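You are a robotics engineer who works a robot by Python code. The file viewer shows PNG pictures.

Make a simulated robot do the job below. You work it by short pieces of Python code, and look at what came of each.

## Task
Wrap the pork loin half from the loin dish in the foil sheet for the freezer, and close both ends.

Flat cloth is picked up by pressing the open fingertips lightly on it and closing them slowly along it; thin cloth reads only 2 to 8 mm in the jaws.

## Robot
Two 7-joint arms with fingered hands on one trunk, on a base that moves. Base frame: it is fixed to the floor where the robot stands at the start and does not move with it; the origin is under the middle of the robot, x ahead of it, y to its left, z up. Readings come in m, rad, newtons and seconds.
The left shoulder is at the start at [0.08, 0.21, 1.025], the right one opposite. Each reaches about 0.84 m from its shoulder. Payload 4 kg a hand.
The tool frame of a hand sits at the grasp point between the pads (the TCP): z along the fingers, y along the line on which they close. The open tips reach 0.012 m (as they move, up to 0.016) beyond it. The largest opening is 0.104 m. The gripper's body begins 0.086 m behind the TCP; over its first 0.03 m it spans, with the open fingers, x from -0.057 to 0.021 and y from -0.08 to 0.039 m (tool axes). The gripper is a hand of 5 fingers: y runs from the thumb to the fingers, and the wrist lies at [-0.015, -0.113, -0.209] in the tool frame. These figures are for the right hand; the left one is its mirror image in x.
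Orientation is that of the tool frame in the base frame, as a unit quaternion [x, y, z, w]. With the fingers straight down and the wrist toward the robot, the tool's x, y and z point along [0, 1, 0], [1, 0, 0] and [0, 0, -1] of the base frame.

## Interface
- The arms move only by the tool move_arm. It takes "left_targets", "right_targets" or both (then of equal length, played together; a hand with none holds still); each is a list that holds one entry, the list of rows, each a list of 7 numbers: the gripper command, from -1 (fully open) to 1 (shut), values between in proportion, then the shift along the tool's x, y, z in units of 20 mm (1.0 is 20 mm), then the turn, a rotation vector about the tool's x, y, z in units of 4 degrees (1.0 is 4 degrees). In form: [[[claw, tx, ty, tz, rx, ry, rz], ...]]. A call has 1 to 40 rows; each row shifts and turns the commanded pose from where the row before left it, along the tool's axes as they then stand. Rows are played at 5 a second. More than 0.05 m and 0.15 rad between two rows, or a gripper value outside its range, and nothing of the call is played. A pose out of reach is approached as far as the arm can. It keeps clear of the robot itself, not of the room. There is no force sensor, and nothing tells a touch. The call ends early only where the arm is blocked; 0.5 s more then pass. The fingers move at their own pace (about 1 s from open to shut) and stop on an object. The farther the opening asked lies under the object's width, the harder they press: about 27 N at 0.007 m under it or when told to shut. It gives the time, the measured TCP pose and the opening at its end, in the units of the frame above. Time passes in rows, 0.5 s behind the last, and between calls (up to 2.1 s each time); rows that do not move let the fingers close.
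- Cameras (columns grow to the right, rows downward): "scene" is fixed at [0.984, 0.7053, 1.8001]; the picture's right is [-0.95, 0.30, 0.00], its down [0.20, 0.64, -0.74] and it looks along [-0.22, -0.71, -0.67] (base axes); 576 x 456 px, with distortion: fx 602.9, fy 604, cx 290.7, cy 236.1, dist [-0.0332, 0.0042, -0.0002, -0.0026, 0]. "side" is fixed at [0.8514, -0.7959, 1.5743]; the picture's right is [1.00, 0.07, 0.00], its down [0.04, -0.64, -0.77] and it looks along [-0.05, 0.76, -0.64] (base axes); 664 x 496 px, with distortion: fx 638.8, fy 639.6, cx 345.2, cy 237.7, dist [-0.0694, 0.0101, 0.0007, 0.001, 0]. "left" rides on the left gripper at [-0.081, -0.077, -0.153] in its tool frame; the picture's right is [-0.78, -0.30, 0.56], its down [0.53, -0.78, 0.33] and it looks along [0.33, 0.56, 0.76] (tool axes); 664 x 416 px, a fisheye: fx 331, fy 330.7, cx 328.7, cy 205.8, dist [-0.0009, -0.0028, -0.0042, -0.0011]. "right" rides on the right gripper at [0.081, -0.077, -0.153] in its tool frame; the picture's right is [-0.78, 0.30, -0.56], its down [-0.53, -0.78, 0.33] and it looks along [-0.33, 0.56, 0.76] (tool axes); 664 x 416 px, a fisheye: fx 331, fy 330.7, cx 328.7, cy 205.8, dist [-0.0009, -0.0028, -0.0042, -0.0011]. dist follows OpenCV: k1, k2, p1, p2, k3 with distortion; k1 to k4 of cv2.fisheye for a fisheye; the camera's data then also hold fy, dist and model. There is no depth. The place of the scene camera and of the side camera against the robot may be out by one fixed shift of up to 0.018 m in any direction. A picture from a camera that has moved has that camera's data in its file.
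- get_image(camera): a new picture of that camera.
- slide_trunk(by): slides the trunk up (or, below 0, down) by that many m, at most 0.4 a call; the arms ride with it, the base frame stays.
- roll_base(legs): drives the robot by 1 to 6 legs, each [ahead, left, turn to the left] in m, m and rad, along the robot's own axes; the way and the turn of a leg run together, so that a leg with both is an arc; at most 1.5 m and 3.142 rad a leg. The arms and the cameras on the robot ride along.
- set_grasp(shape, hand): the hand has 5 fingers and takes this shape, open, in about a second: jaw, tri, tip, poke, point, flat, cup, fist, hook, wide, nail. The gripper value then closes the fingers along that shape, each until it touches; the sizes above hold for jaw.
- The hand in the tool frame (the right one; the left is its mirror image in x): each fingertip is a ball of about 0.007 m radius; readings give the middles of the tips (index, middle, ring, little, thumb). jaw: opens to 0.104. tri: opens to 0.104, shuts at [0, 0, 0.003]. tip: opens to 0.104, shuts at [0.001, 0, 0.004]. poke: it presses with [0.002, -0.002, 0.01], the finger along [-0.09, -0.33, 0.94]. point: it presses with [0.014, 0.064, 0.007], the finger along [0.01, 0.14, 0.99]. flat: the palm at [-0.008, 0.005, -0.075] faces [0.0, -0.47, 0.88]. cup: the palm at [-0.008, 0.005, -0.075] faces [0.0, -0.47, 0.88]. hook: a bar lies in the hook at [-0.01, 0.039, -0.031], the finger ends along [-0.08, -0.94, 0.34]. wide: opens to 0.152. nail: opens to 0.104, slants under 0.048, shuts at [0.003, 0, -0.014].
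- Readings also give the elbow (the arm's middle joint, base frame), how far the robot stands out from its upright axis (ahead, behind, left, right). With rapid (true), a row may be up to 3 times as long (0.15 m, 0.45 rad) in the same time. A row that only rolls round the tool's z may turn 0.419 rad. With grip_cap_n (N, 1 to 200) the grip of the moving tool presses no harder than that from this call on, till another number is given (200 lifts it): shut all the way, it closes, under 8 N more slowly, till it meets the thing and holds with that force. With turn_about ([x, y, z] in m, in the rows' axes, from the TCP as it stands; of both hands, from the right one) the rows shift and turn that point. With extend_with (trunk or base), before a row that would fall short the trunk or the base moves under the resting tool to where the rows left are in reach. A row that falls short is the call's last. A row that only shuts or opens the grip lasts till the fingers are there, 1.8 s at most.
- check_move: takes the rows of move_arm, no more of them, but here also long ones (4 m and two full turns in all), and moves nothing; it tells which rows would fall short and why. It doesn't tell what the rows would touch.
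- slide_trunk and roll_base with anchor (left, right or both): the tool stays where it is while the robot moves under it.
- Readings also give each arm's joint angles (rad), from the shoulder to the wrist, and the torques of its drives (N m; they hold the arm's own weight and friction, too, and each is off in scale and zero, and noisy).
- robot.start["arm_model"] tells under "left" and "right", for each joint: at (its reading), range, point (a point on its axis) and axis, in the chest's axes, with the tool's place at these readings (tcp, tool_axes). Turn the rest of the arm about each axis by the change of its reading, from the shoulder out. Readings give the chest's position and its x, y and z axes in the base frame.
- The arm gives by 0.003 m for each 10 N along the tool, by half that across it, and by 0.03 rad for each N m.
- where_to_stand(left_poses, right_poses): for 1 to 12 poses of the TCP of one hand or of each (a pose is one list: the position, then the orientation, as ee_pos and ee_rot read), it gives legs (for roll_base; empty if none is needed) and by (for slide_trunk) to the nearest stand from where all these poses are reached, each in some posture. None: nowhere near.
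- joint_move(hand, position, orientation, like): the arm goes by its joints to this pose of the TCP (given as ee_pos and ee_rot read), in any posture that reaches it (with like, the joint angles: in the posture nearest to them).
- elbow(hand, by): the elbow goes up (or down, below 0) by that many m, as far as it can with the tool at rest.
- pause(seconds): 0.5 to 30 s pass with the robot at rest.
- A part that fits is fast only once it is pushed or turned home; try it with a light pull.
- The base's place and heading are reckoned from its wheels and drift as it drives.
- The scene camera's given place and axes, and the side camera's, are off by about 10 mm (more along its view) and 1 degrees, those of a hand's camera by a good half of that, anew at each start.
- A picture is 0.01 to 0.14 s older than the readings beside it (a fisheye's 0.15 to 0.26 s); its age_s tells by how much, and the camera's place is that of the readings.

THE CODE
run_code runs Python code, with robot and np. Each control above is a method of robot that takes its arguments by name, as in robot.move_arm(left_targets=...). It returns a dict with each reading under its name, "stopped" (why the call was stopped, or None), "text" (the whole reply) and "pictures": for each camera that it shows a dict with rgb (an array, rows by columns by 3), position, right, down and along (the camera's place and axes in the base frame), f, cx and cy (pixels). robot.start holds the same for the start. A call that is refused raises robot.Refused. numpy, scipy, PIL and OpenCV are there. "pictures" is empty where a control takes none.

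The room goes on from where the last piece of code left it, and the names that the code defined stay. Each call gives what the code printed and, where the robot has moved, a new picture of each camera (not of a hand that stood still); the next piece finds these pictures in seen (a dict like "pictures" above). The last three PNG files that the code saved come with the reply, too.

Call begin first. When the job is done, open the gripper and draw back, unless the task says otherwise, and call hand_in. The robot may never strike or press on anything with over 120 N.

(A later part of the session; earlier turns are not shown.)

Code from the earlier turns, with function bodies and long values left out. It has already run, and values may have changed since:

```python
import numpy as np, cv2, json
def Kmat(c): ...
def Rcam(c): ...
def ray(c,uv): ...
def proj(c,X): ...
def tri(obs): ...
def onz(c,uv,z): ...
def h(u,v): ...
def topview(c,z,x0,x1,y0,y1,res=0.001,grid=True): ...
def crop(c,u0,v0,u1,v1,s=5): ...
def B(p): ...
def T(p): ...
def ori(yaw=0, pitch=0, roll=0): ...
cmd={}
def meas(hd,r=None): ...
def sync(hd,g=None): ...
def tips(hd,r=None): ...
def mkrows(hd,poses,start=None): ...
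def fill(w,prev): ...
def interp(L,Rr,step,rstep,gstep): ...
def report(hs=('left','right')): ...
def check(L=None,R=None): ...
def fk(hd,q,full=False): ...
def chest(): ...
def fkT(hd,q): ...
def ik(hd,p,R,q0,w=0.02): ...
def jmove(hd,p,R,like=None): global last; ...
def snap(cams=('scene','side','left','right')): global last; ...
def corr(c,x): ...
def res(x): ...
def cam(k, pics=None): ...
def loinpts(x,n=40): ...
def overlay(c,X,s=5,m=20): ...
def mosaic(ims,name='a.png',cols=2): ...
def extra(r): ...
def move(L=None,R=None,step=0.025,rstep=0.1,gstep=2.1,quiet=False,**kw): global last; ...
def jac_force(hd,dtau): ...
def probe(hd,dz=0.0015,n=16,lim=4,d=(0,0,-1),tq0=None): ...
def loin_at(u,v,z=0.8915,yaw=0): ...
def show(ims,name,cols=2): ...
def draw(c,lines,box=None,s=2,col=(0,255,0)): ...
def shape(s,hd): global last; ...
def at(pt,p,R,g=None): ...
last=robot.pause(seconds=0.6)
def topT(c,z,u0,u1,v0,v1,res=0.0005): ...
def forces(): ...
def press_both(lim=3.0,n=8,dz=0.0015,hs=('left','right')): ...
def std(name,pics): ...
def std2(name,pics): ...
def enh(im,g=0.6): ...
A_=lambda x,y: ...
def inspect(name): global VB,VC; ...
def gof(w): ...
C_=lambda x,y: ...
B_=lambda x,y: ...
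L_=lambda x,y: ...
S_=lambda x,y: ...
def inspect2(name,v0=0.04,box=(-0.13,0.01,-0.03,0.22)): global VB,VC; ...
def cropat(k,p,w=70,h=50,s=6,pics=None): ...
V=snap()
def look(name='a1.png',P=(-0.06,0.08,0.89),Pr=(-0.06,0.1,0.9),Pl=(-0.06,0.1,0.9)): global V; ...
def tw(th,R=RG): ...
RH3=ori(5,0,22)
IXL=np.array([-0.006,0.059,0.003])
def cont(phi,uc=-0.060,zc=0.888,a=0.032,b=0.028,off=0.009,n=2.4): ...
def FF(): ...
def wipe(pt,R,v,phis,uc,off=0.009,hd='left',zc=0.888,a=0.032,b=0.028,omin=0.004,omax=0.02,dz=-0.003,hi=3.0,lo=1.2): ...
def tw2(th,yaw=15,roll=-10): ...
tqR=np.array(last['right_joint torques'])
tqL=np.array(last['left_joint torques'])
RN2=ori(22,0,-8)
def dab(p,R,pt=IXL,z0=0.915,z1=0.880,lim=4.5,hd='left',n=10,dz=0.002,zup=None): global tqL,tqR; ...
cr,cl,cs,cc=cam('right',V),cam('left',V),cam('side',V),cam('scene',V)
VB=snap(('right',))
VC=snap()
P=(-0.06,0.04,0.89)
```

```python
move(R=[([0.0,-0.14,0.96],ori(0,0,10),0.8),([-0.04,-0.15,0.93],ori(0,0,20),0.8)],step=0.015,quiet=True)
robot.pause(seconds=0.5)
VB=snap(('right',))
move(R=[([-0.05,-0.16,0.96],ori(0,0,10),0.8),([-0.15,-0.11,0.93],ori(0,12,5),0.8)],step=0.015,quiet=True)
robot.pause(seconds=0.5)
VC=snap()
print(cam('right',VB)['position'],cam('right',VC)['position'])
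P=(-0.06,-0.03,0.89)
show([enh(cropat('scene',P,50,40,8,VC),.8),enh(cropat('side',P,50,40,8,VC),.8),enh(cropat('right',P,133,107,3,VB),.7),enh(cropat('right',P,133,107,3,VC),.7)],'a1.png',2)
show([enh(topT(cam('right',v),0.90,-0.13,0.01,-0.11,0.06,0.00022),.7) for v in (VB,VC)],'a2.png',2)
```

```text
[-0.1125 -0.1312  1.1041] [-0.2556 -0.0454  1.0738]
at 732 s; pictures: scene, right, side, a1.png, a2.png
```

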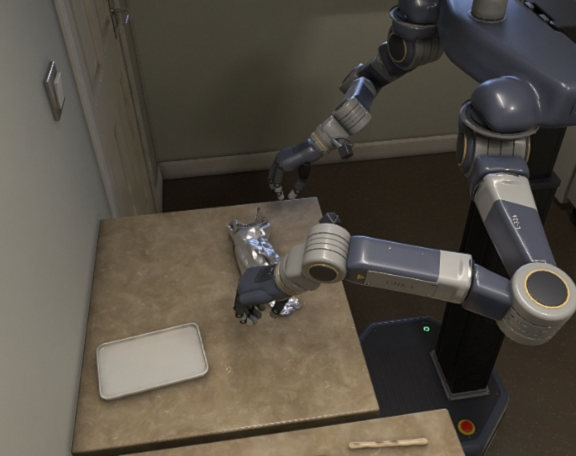

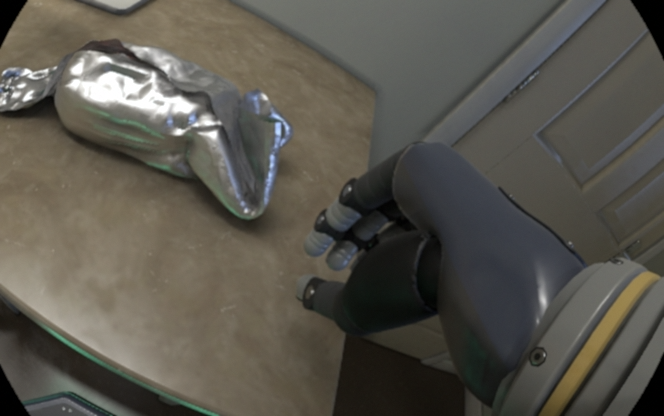

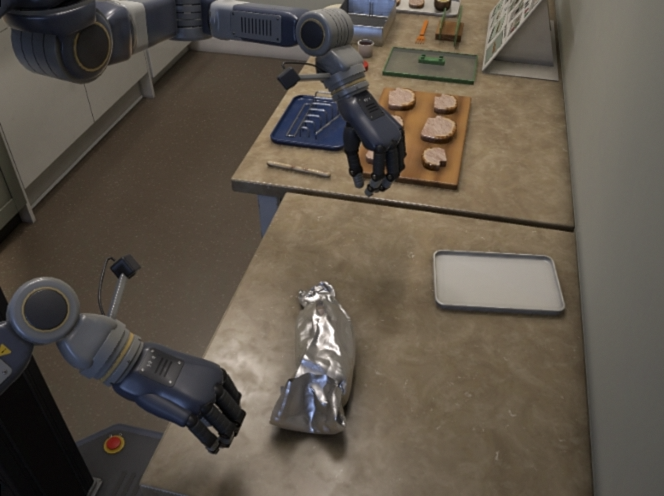

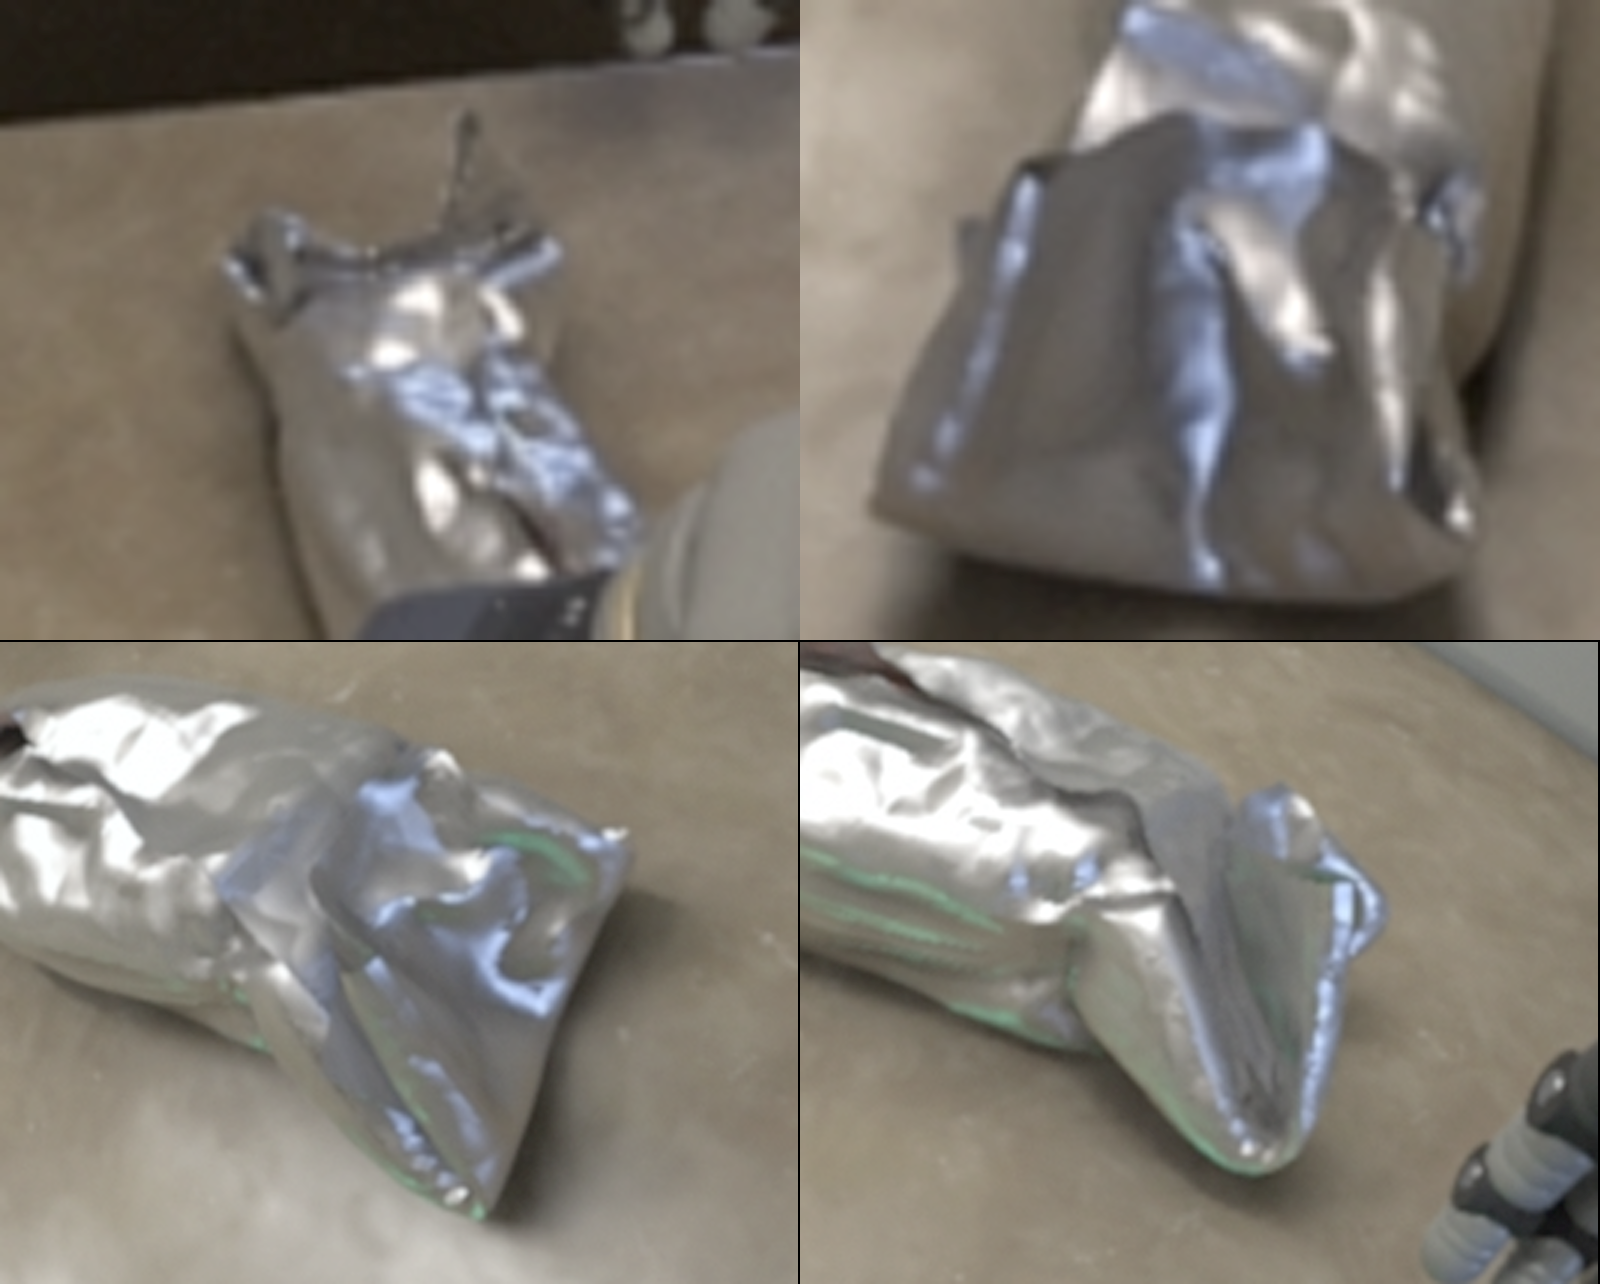

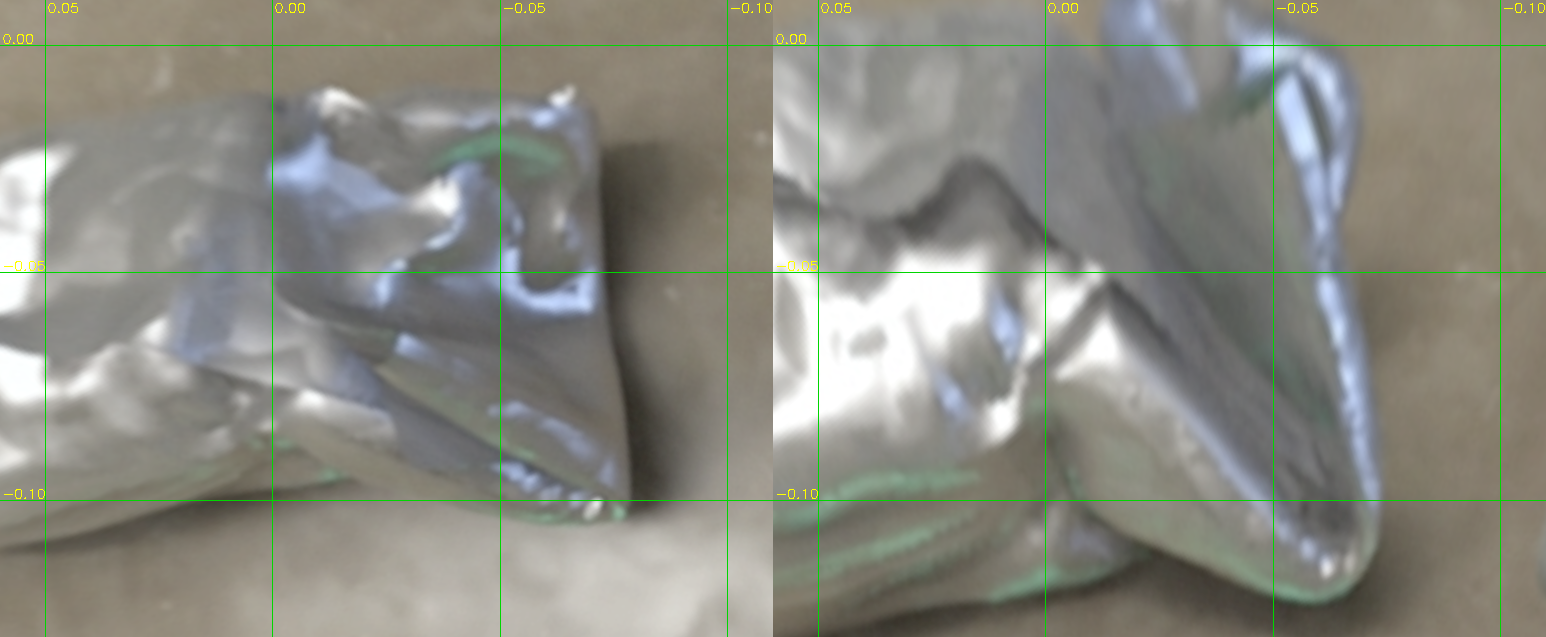

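```python
move(R=[([-0.13,-0.11,0.97],ori(0,5,10),0.8),([-0.035,-0.075,0.985],ori(5,0,15),0.8)],step=0.02,quiet=True)
RP=ori(14,0,-14)
move(L=[([-0.073,0.16,0.99],RP,0.0),([-0.073,0.088,0.955],RP,0.0),([-0.073,0.088,0.932],RP,0.0)],step=0.015,quiet=True)
move(L=[([-0.073,0.088,0.929],RP,0.0)],quiet=True)
tqL=np.array(last['left_joint torques']); tqR=np.array(last['right_joint torques'])
for i in range(12):
    move(L=[(cmd['left'][0]-[0,0,0.0025],None)],quiet=True)
    F=FF()[0]; print(meas('left')[0],np.round(F,1),last['left_gripper_width'])
    if F[2]>3.0: break
print(tips('left'))
look(Pr=(-0.07,0.08,0.9),Pl=(-0.07,0.07,0.9),P=(-0.07,0.08,0.89))
```

```text
[-0.0695  0.0883  0.9275] [ 0.6  0.1 -0.7] 0.0515
[-0.0712  0.0874  0.9276] [ 0.7 -0.1 -0.6] 0.0515
[-0.0696  0.0886  0.9242] [ 0.5  0.1 -0.6] 0.0515
[-0.0702  0.0874  0.9207] [ 0.5  0.2 -0.2] 0.0515
[-0.0705  0.0891  0.918 ] [ 1.   0.3 -0.9] 0.0515
[-0.0696  0.0883  0.9177] [ 0.5  0.3 -0. ] 0.0515
[-0.0703  0.0863  0.9136] [0.1 1.  0.2] 0.053
[-0.0708  0.0875  0.9134] [0.  0.8 2.3] 0.0542
[-0.0709  0.0876  0.9093] [1.8 0.7 0.2] 0.0552
[-0.0697  0.0875  0.9095] [ 2.  -0.3  3.6] 0.0536
[[-0.0362  0.0892  0.9071]
 [-0.0377  0.1049  0.9031]
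 [-0.0455  0.1209  0.9036]
 [-0.05    0.1381  0.9103]
 [-0.105   0.0764  0.9065]]
at 745 s; pictures: scene, right, left, side, a1.png
```

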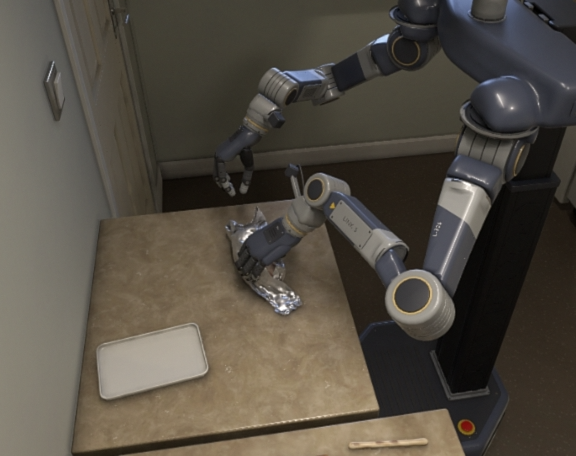

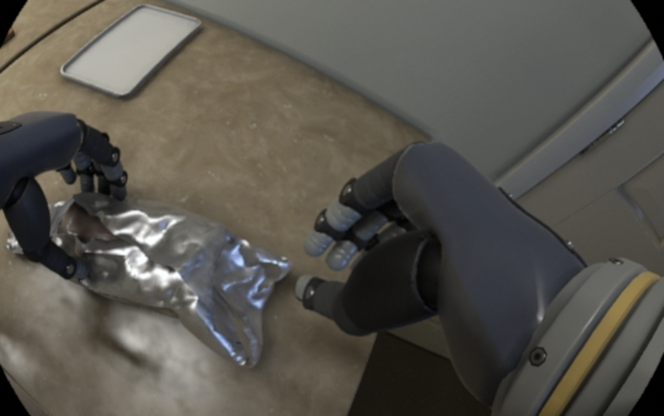

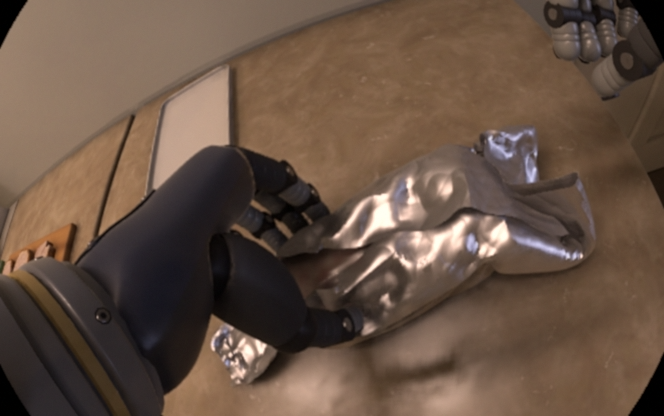

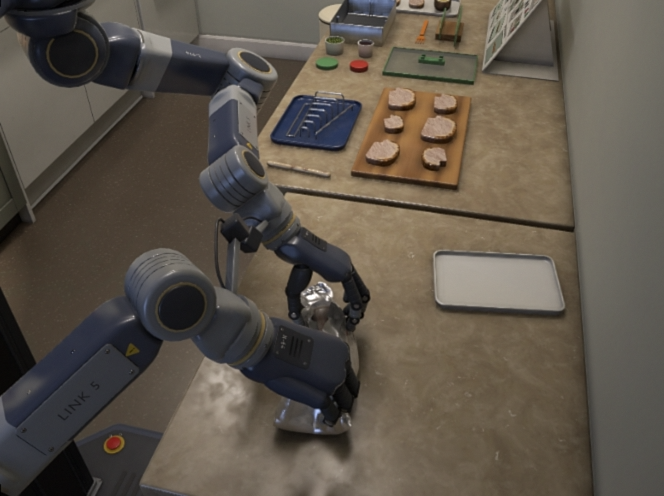

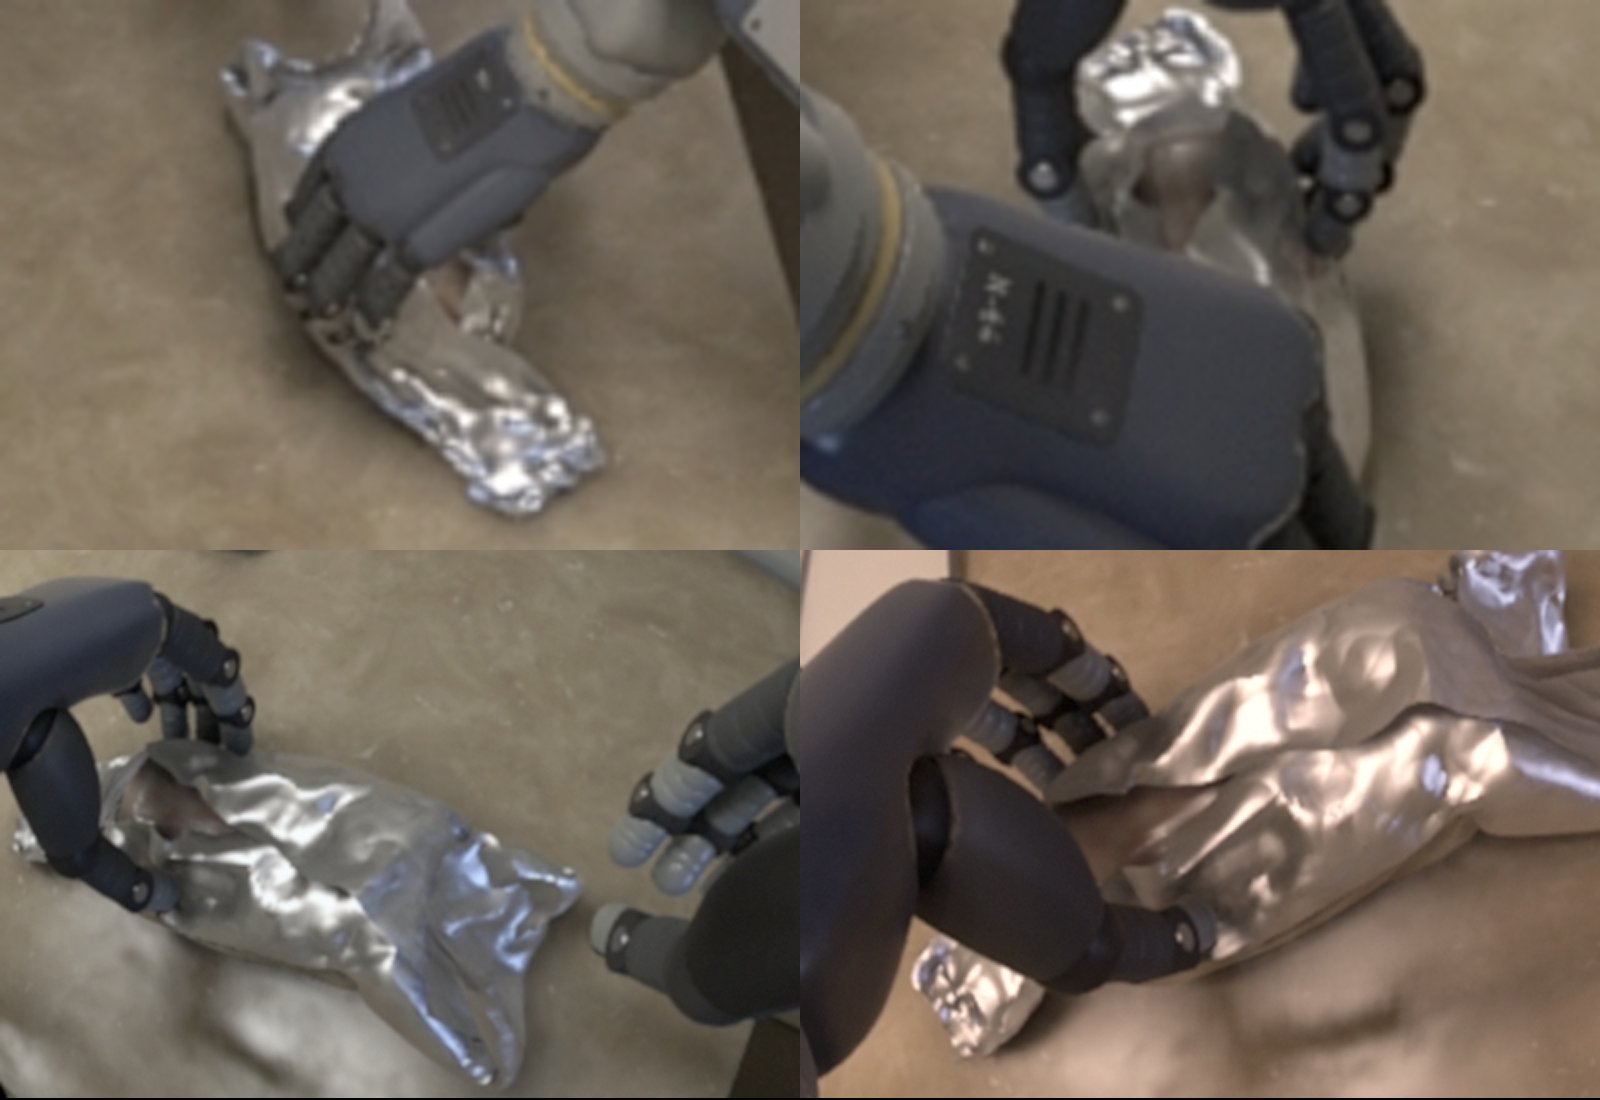

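```python
z0=cmd['left'][0][2]
for dz,w in ((0.000,0.046),(0.003,0.040),(0.006,0.034),(0.009,0.027),(0.012,0.020)):
    move(L=[([-0.073,0.088,z0+dz],None,gof(w)),(None,None,None)],quiet=True,grip_cap_n=4)
    F=FF()[0]; t=tips('left'); print(meas('left')[0],np.round(F,1),last['left_gripper_width'],t[0],t[1],t[4])
look(Pr=(-0.07,0.08,0.9),Pl=(-0.07,0.07,0.9),P=(-0.07,0.08,0.89))
```

```text
[-0.0702  0.088   0.9071] [ 2.5  0.4 -0.3] 0.0568 [-0.0349  0.0901  0.904 ] [-0.0382  0.1054  0.9006] [-0.1059  0.0776  0.9043]
[-0.0701  0.0874  0.9089] [ 1.3  0.6 -2.4] 0.0544 [-0.0347  0.0895  0.9058] [-0.0381  0.1048  0.9024] [-0.1053  0.0772  0.9065]
[-0.0715  0.0881  0.9132] [ 1.5 -0.1 -1.3] 0.0504 [-0.0374  0.0889  0.9109] [-0.0421  0.1065  0.9062] [-0.1046  0.0791  0.9106]
[-0.0702  0.0877  0.9161] [ 1.3 -0.6 -0.9] 0.0461 [-0.0416  0.0881  0.9142] [-0.0413  0.1049  0.9095] [-0.099   0.0789  0.9125]
[-0.0702  0.088   0.9198] [ 1.9 -0.2 -1. ] 0.0403 [-0.045   0.0874  0.9171] [-0.0436  0.1045  0.9137] [-0.0952  0.0801  0.9161]
at 750 s; pictures: scene, left, side, a1.png
```

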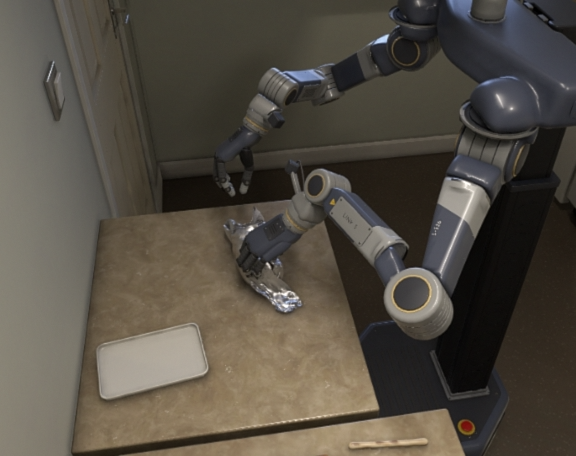

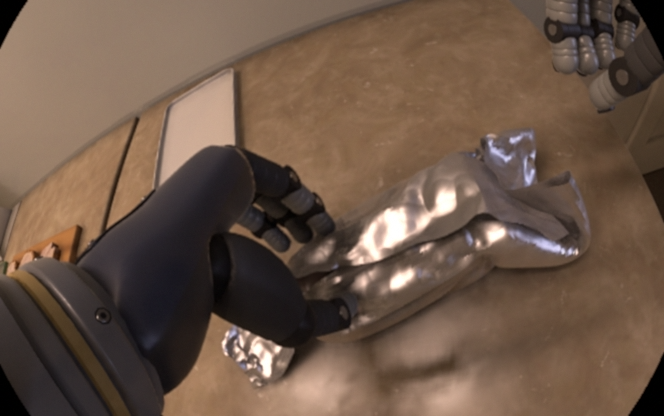

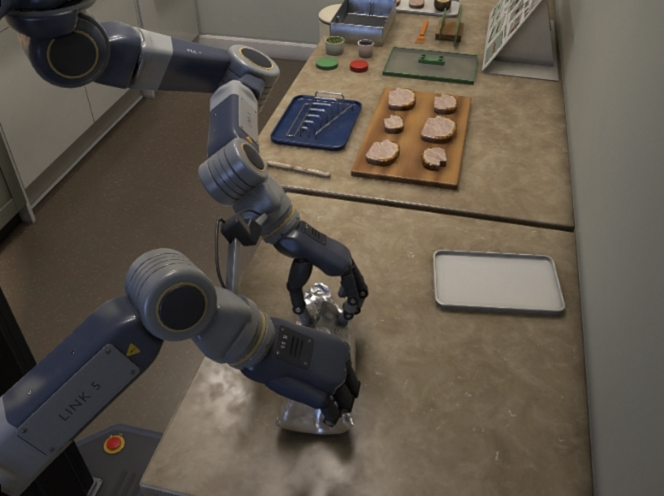

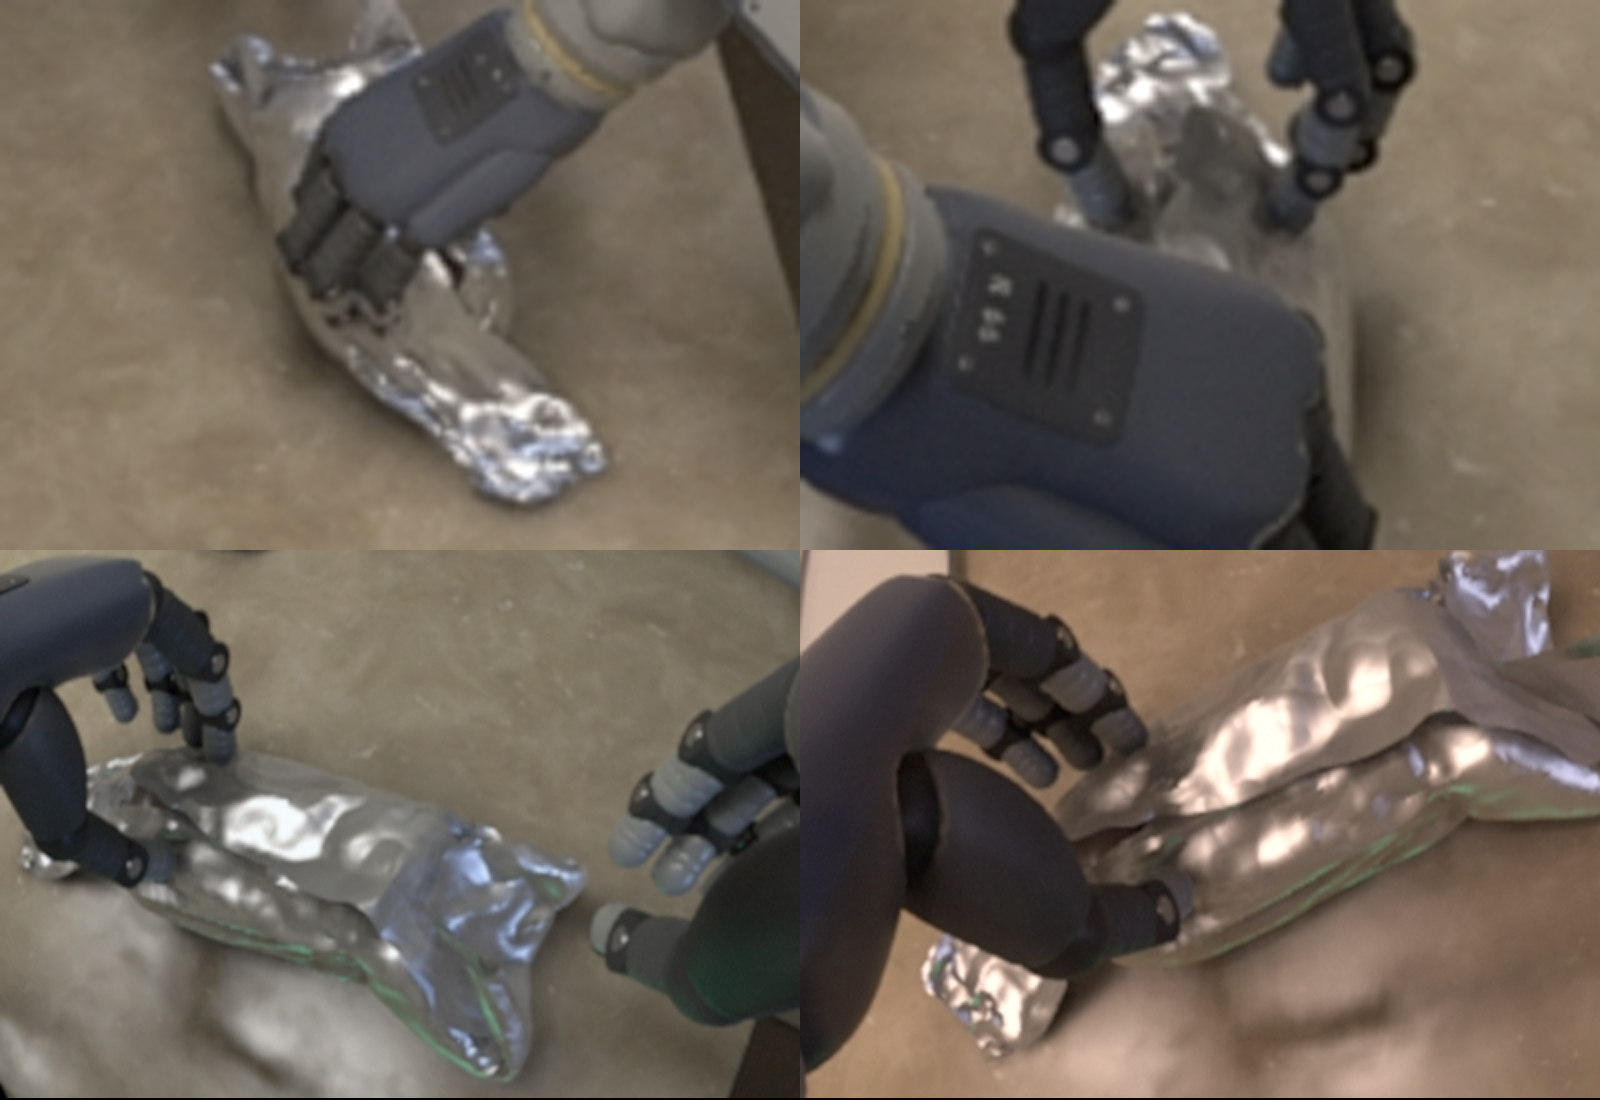

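```python
for dz,w in ((0.014,0.016),(0.0155,0.012),(0.017,0.010),(0.018,0.008)):
    move(L=[([-0.073,0.088,z0+dz],None,gof(w)),(None,None,None)],quiet=True,grip_cap_n=4)
    F=FF()[0]; t=tips('left'); print(meas('left')[0],np.round(F,1),last['left_gripper_width'],t[0],t[1],t[4])
    if last['left_gripper_width']<0.02: break
look(Pr=(-0.07,0.08,0.9),Pl=(-0.07,0.07,0.9),P=(-0.07,0.08,0.89))
```

```text
[-0.0707  0.0877  0.9205] [ 1.8  0.9 -0.2] 0.0359 [-0.048   0.0859  0.9179] [-0.0463  0.1034  0.9145] [-0.0933  0.0808  0.9186]
[-0.0708  0.0883  0.9221] [ 1.9 -0.8 -1.5] 0.0331 [-0.0481  0.0865  0.9194] [-0.0483  0.1042  0.9157] [-0.0919  0.0815  0.9198]
[-0.0702  0.0889  0.9246] [ 1.4  0.3 -0.3] 0.0275 [-0.0498  0.087   0.9223] [-0.051   0.1036  0.9175] [-0.0892  0.0822  0.9224]
[-0.0709  0.0878  0.9244] [0.3 0.1 0.1] 0.0236 [-0.0527  0.0844  0.9224] [-0.0554  0.1022  0.9179] [-0.0882  0.083   0.9209]
at 754 s; pictures: scene, left, side, a1.png
```

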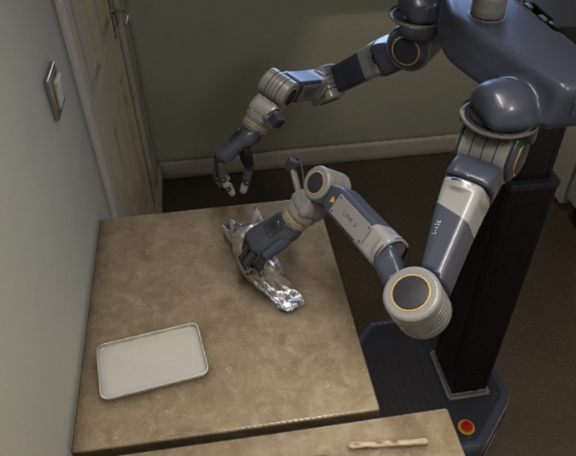

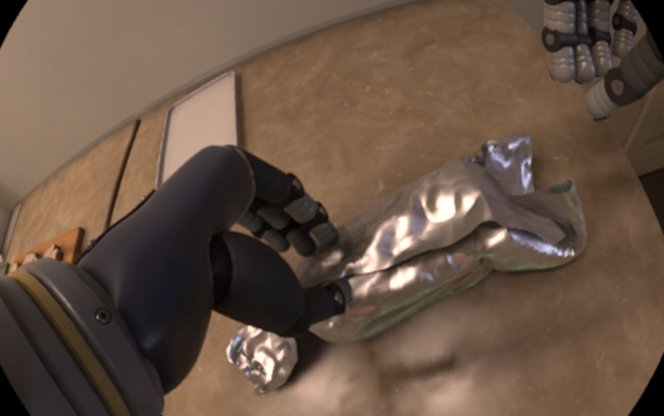

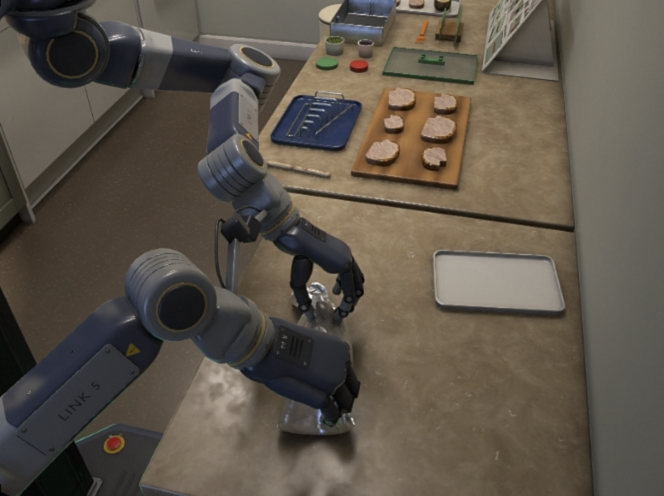

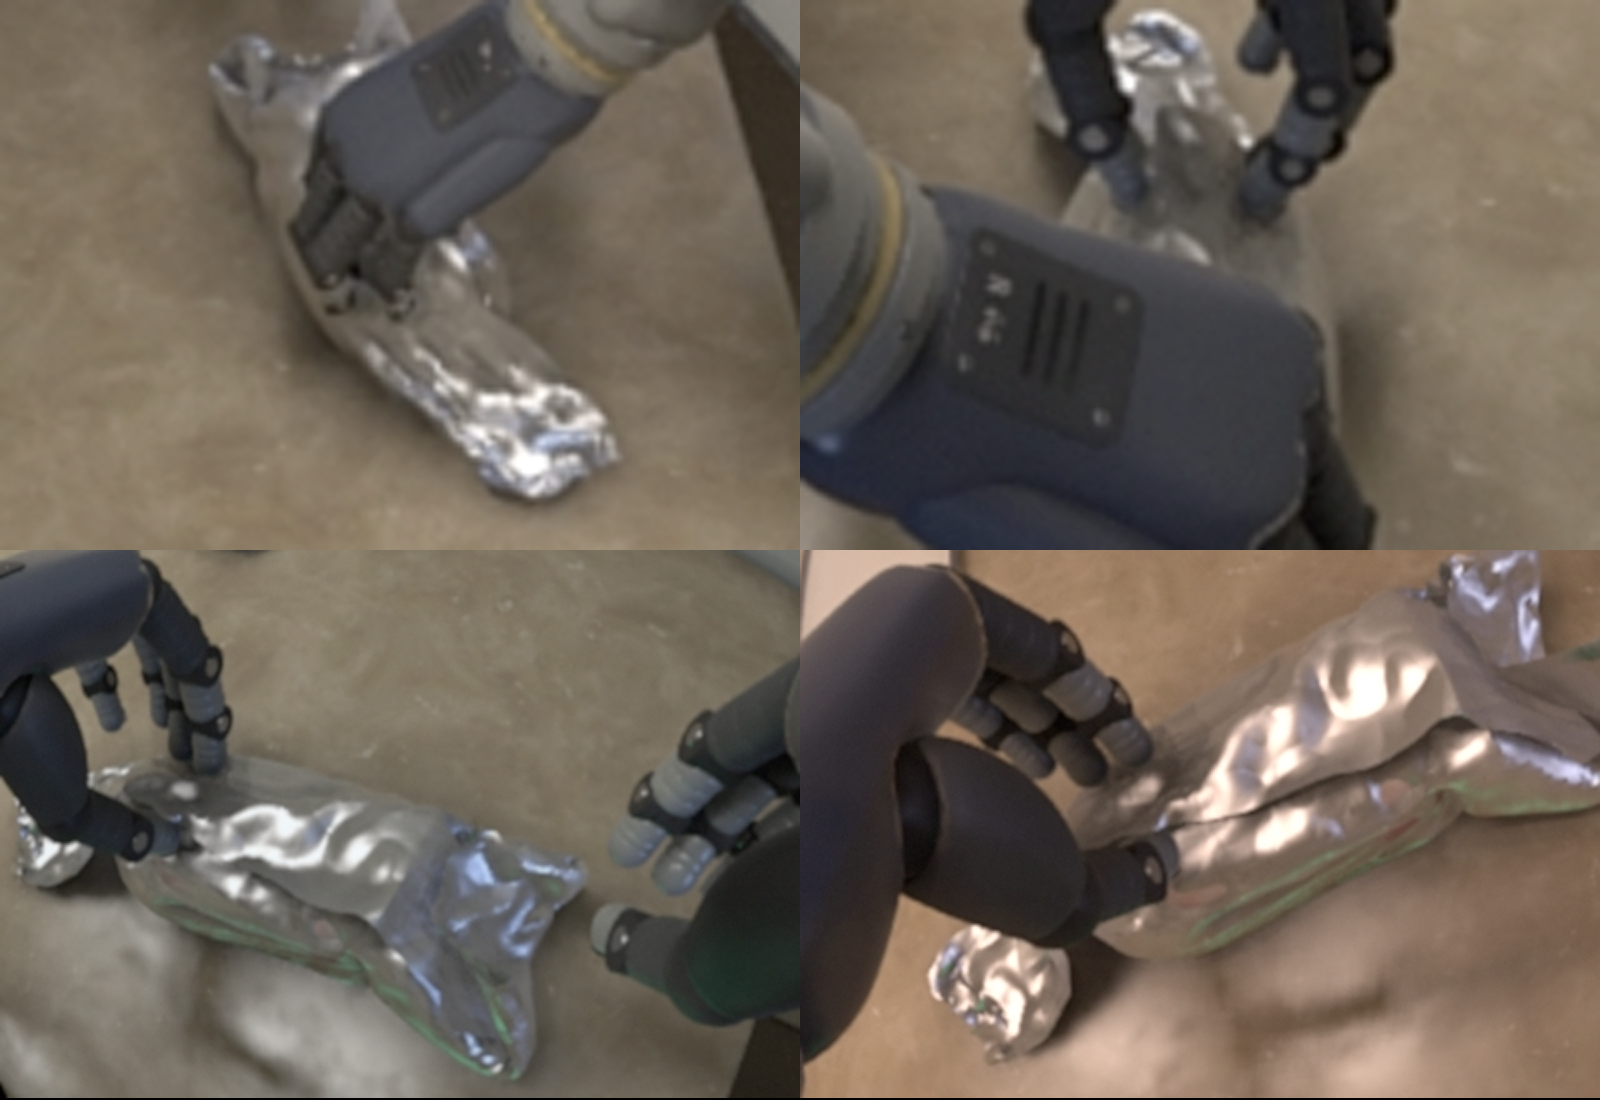

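```python
wn=last['left_gripper_width']; print(wn)
move(L=[(None,None,gof(wn-0.001))],quiet=True)
move(L=[(cmd['left'][0]+[-0.004,0,0.008],None),(cmd['left'][0]+[-0.008,0,0.03],None),([-0.04,0.19,0.975],ori(0,0,-10),0.6)],step=0.008,quiet=True)
move(R=[([-0.035,-0.04,0.975],ori(5,0,10),0.8)],quiet=True)
look(Pr=(-0.07,0.07,0.9),Pl=(-0.07,0.08,0.9),P=(-0.07,0.08,0.89))
cr,cl,cs,cc=cam('right',V),cam('left',V),cam('side',V),cam('scene',V)
show([enh(topT(c,0.915,-0.15,0.01,-0.09,0.21,0.00027),.75) for c in (cr,cl)],'a2.png',1)
print(cr['position'],cl['position'])
```

```text
0.0236
[-0.1127  0.0022  1.1432] [-0.1158  0.131   1.1486]
at 762 s; pictures: scene, right, left, side, a1.png, a2.png
```

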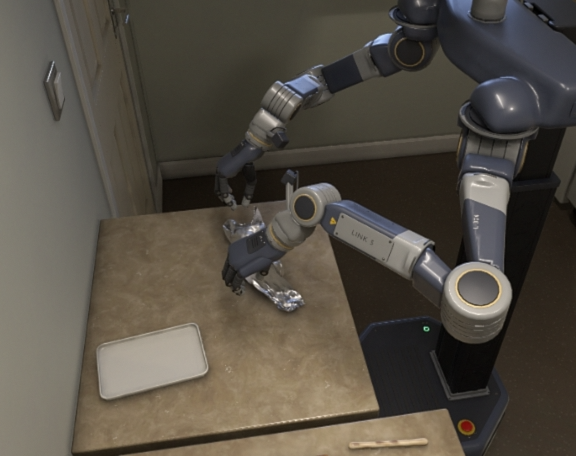

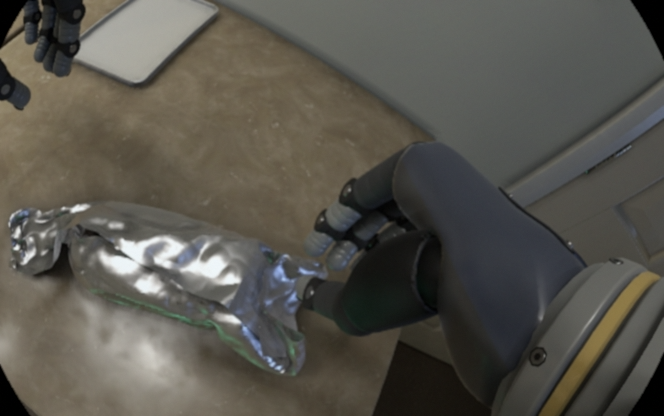

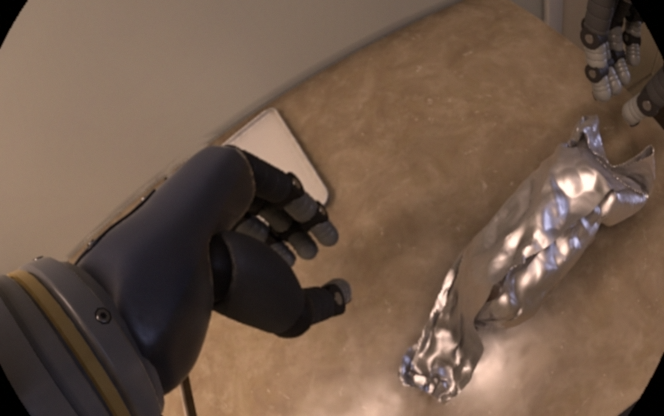

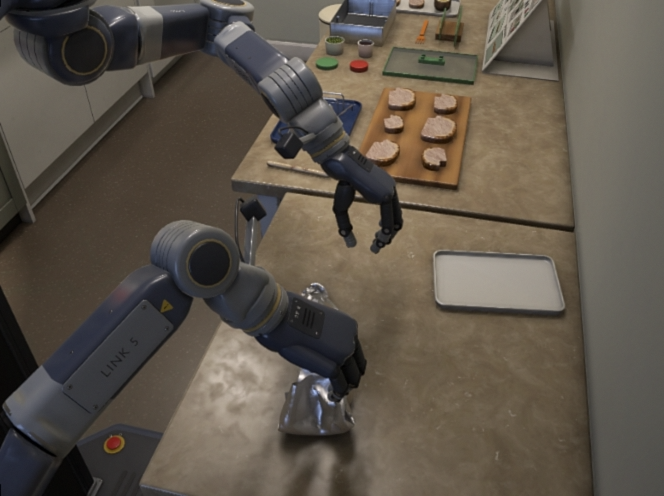

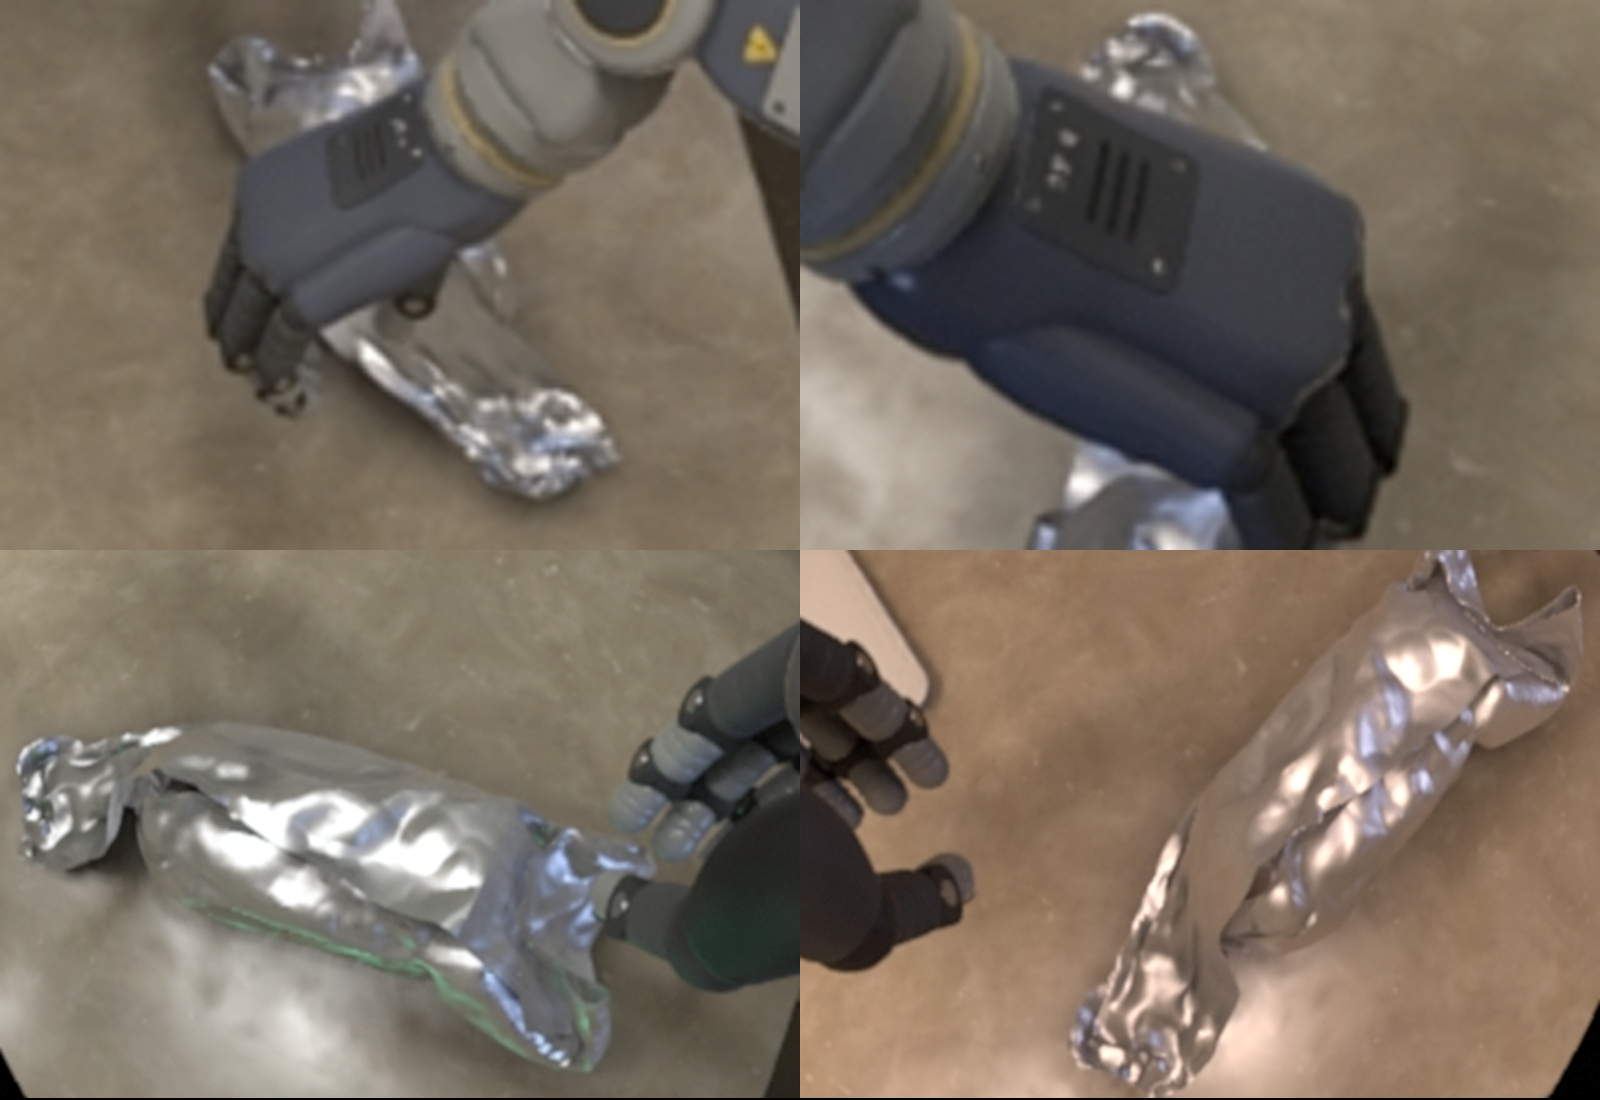

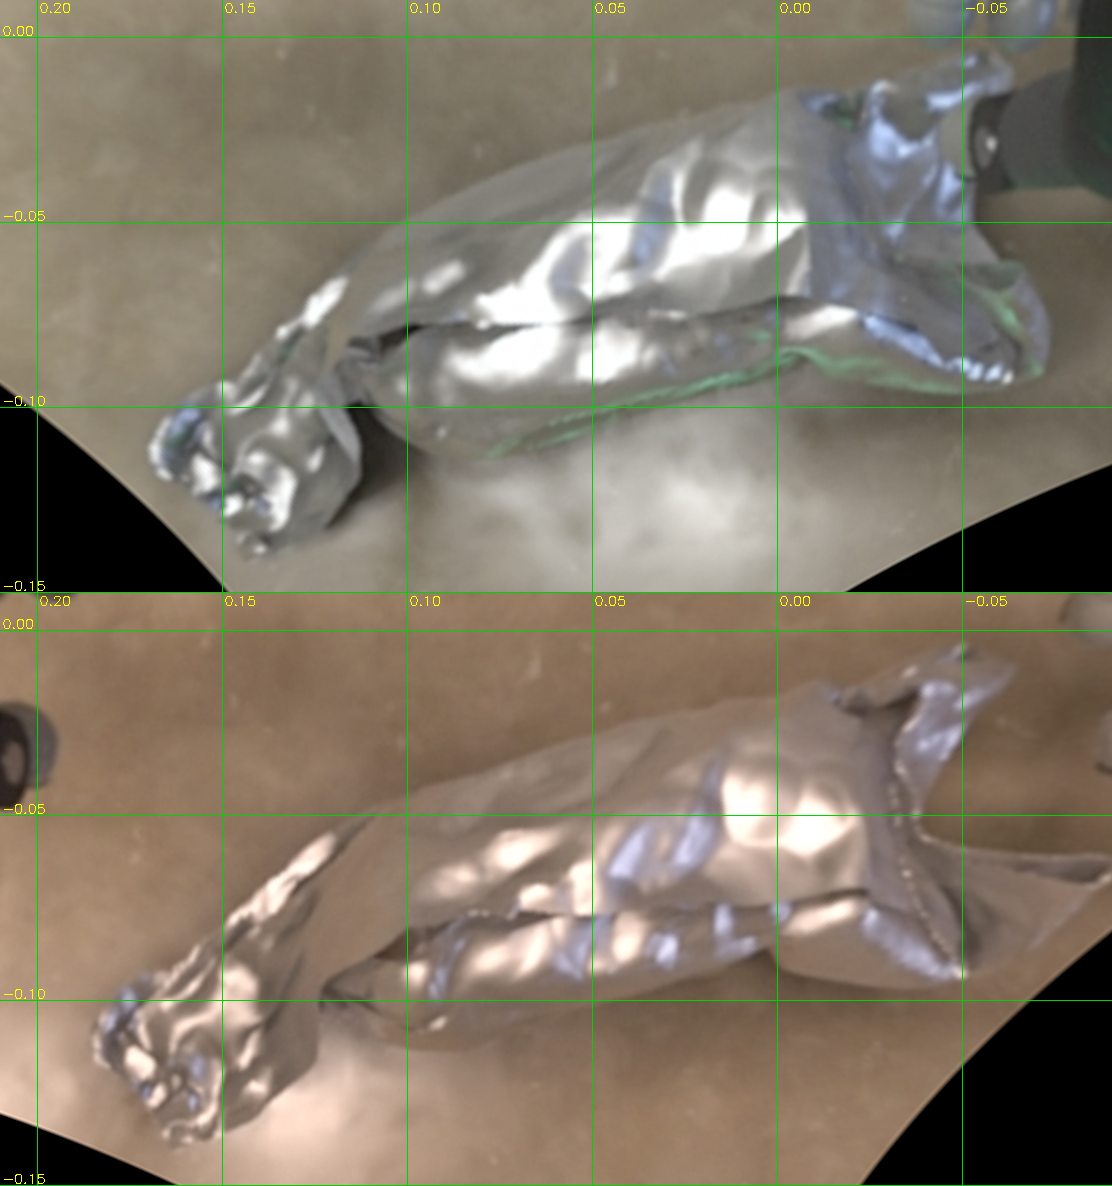

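```python
move(R=[([-0.035,-0.075,0.985],ori(5,0,15),0.8)],quiet=True)
RP=ori(18,0,-14)
c0=np.array([-0.081,0.102])
move(L=[([*c0,0.96],RP,-0.8),([*c0,0.893],RP,-0.8)],step=0.012,quiet=True,grip_cap_n=3)
move(L=[(None,None,gof(0.045)),(None,None,None),(None,None,None)],gstep=0.1,quiet=True,grip_cap_n=3)
t=tips('left'); print(meas('left')[0],last['left_gripper_width']); print(t)
look(Pr=(-0.07,0.08,0.9),Pl=(-0.07,0.08,0.9),P=(-0.07,0.08,0.89))
```

```text
[-0.0789  0.1025  0.8972] 0.054
[[-0.0423  0.1075  0.8948]
 [-0.0528  0.1211  0.8914]
 [-0.0585  0.1361  0.8912]
 [-0.0623  0.1548  0.899 ]
 [-0.1139  0.0907  0.8937]]
at 778 s; pictures: scene, right, left, side, a1.png
```

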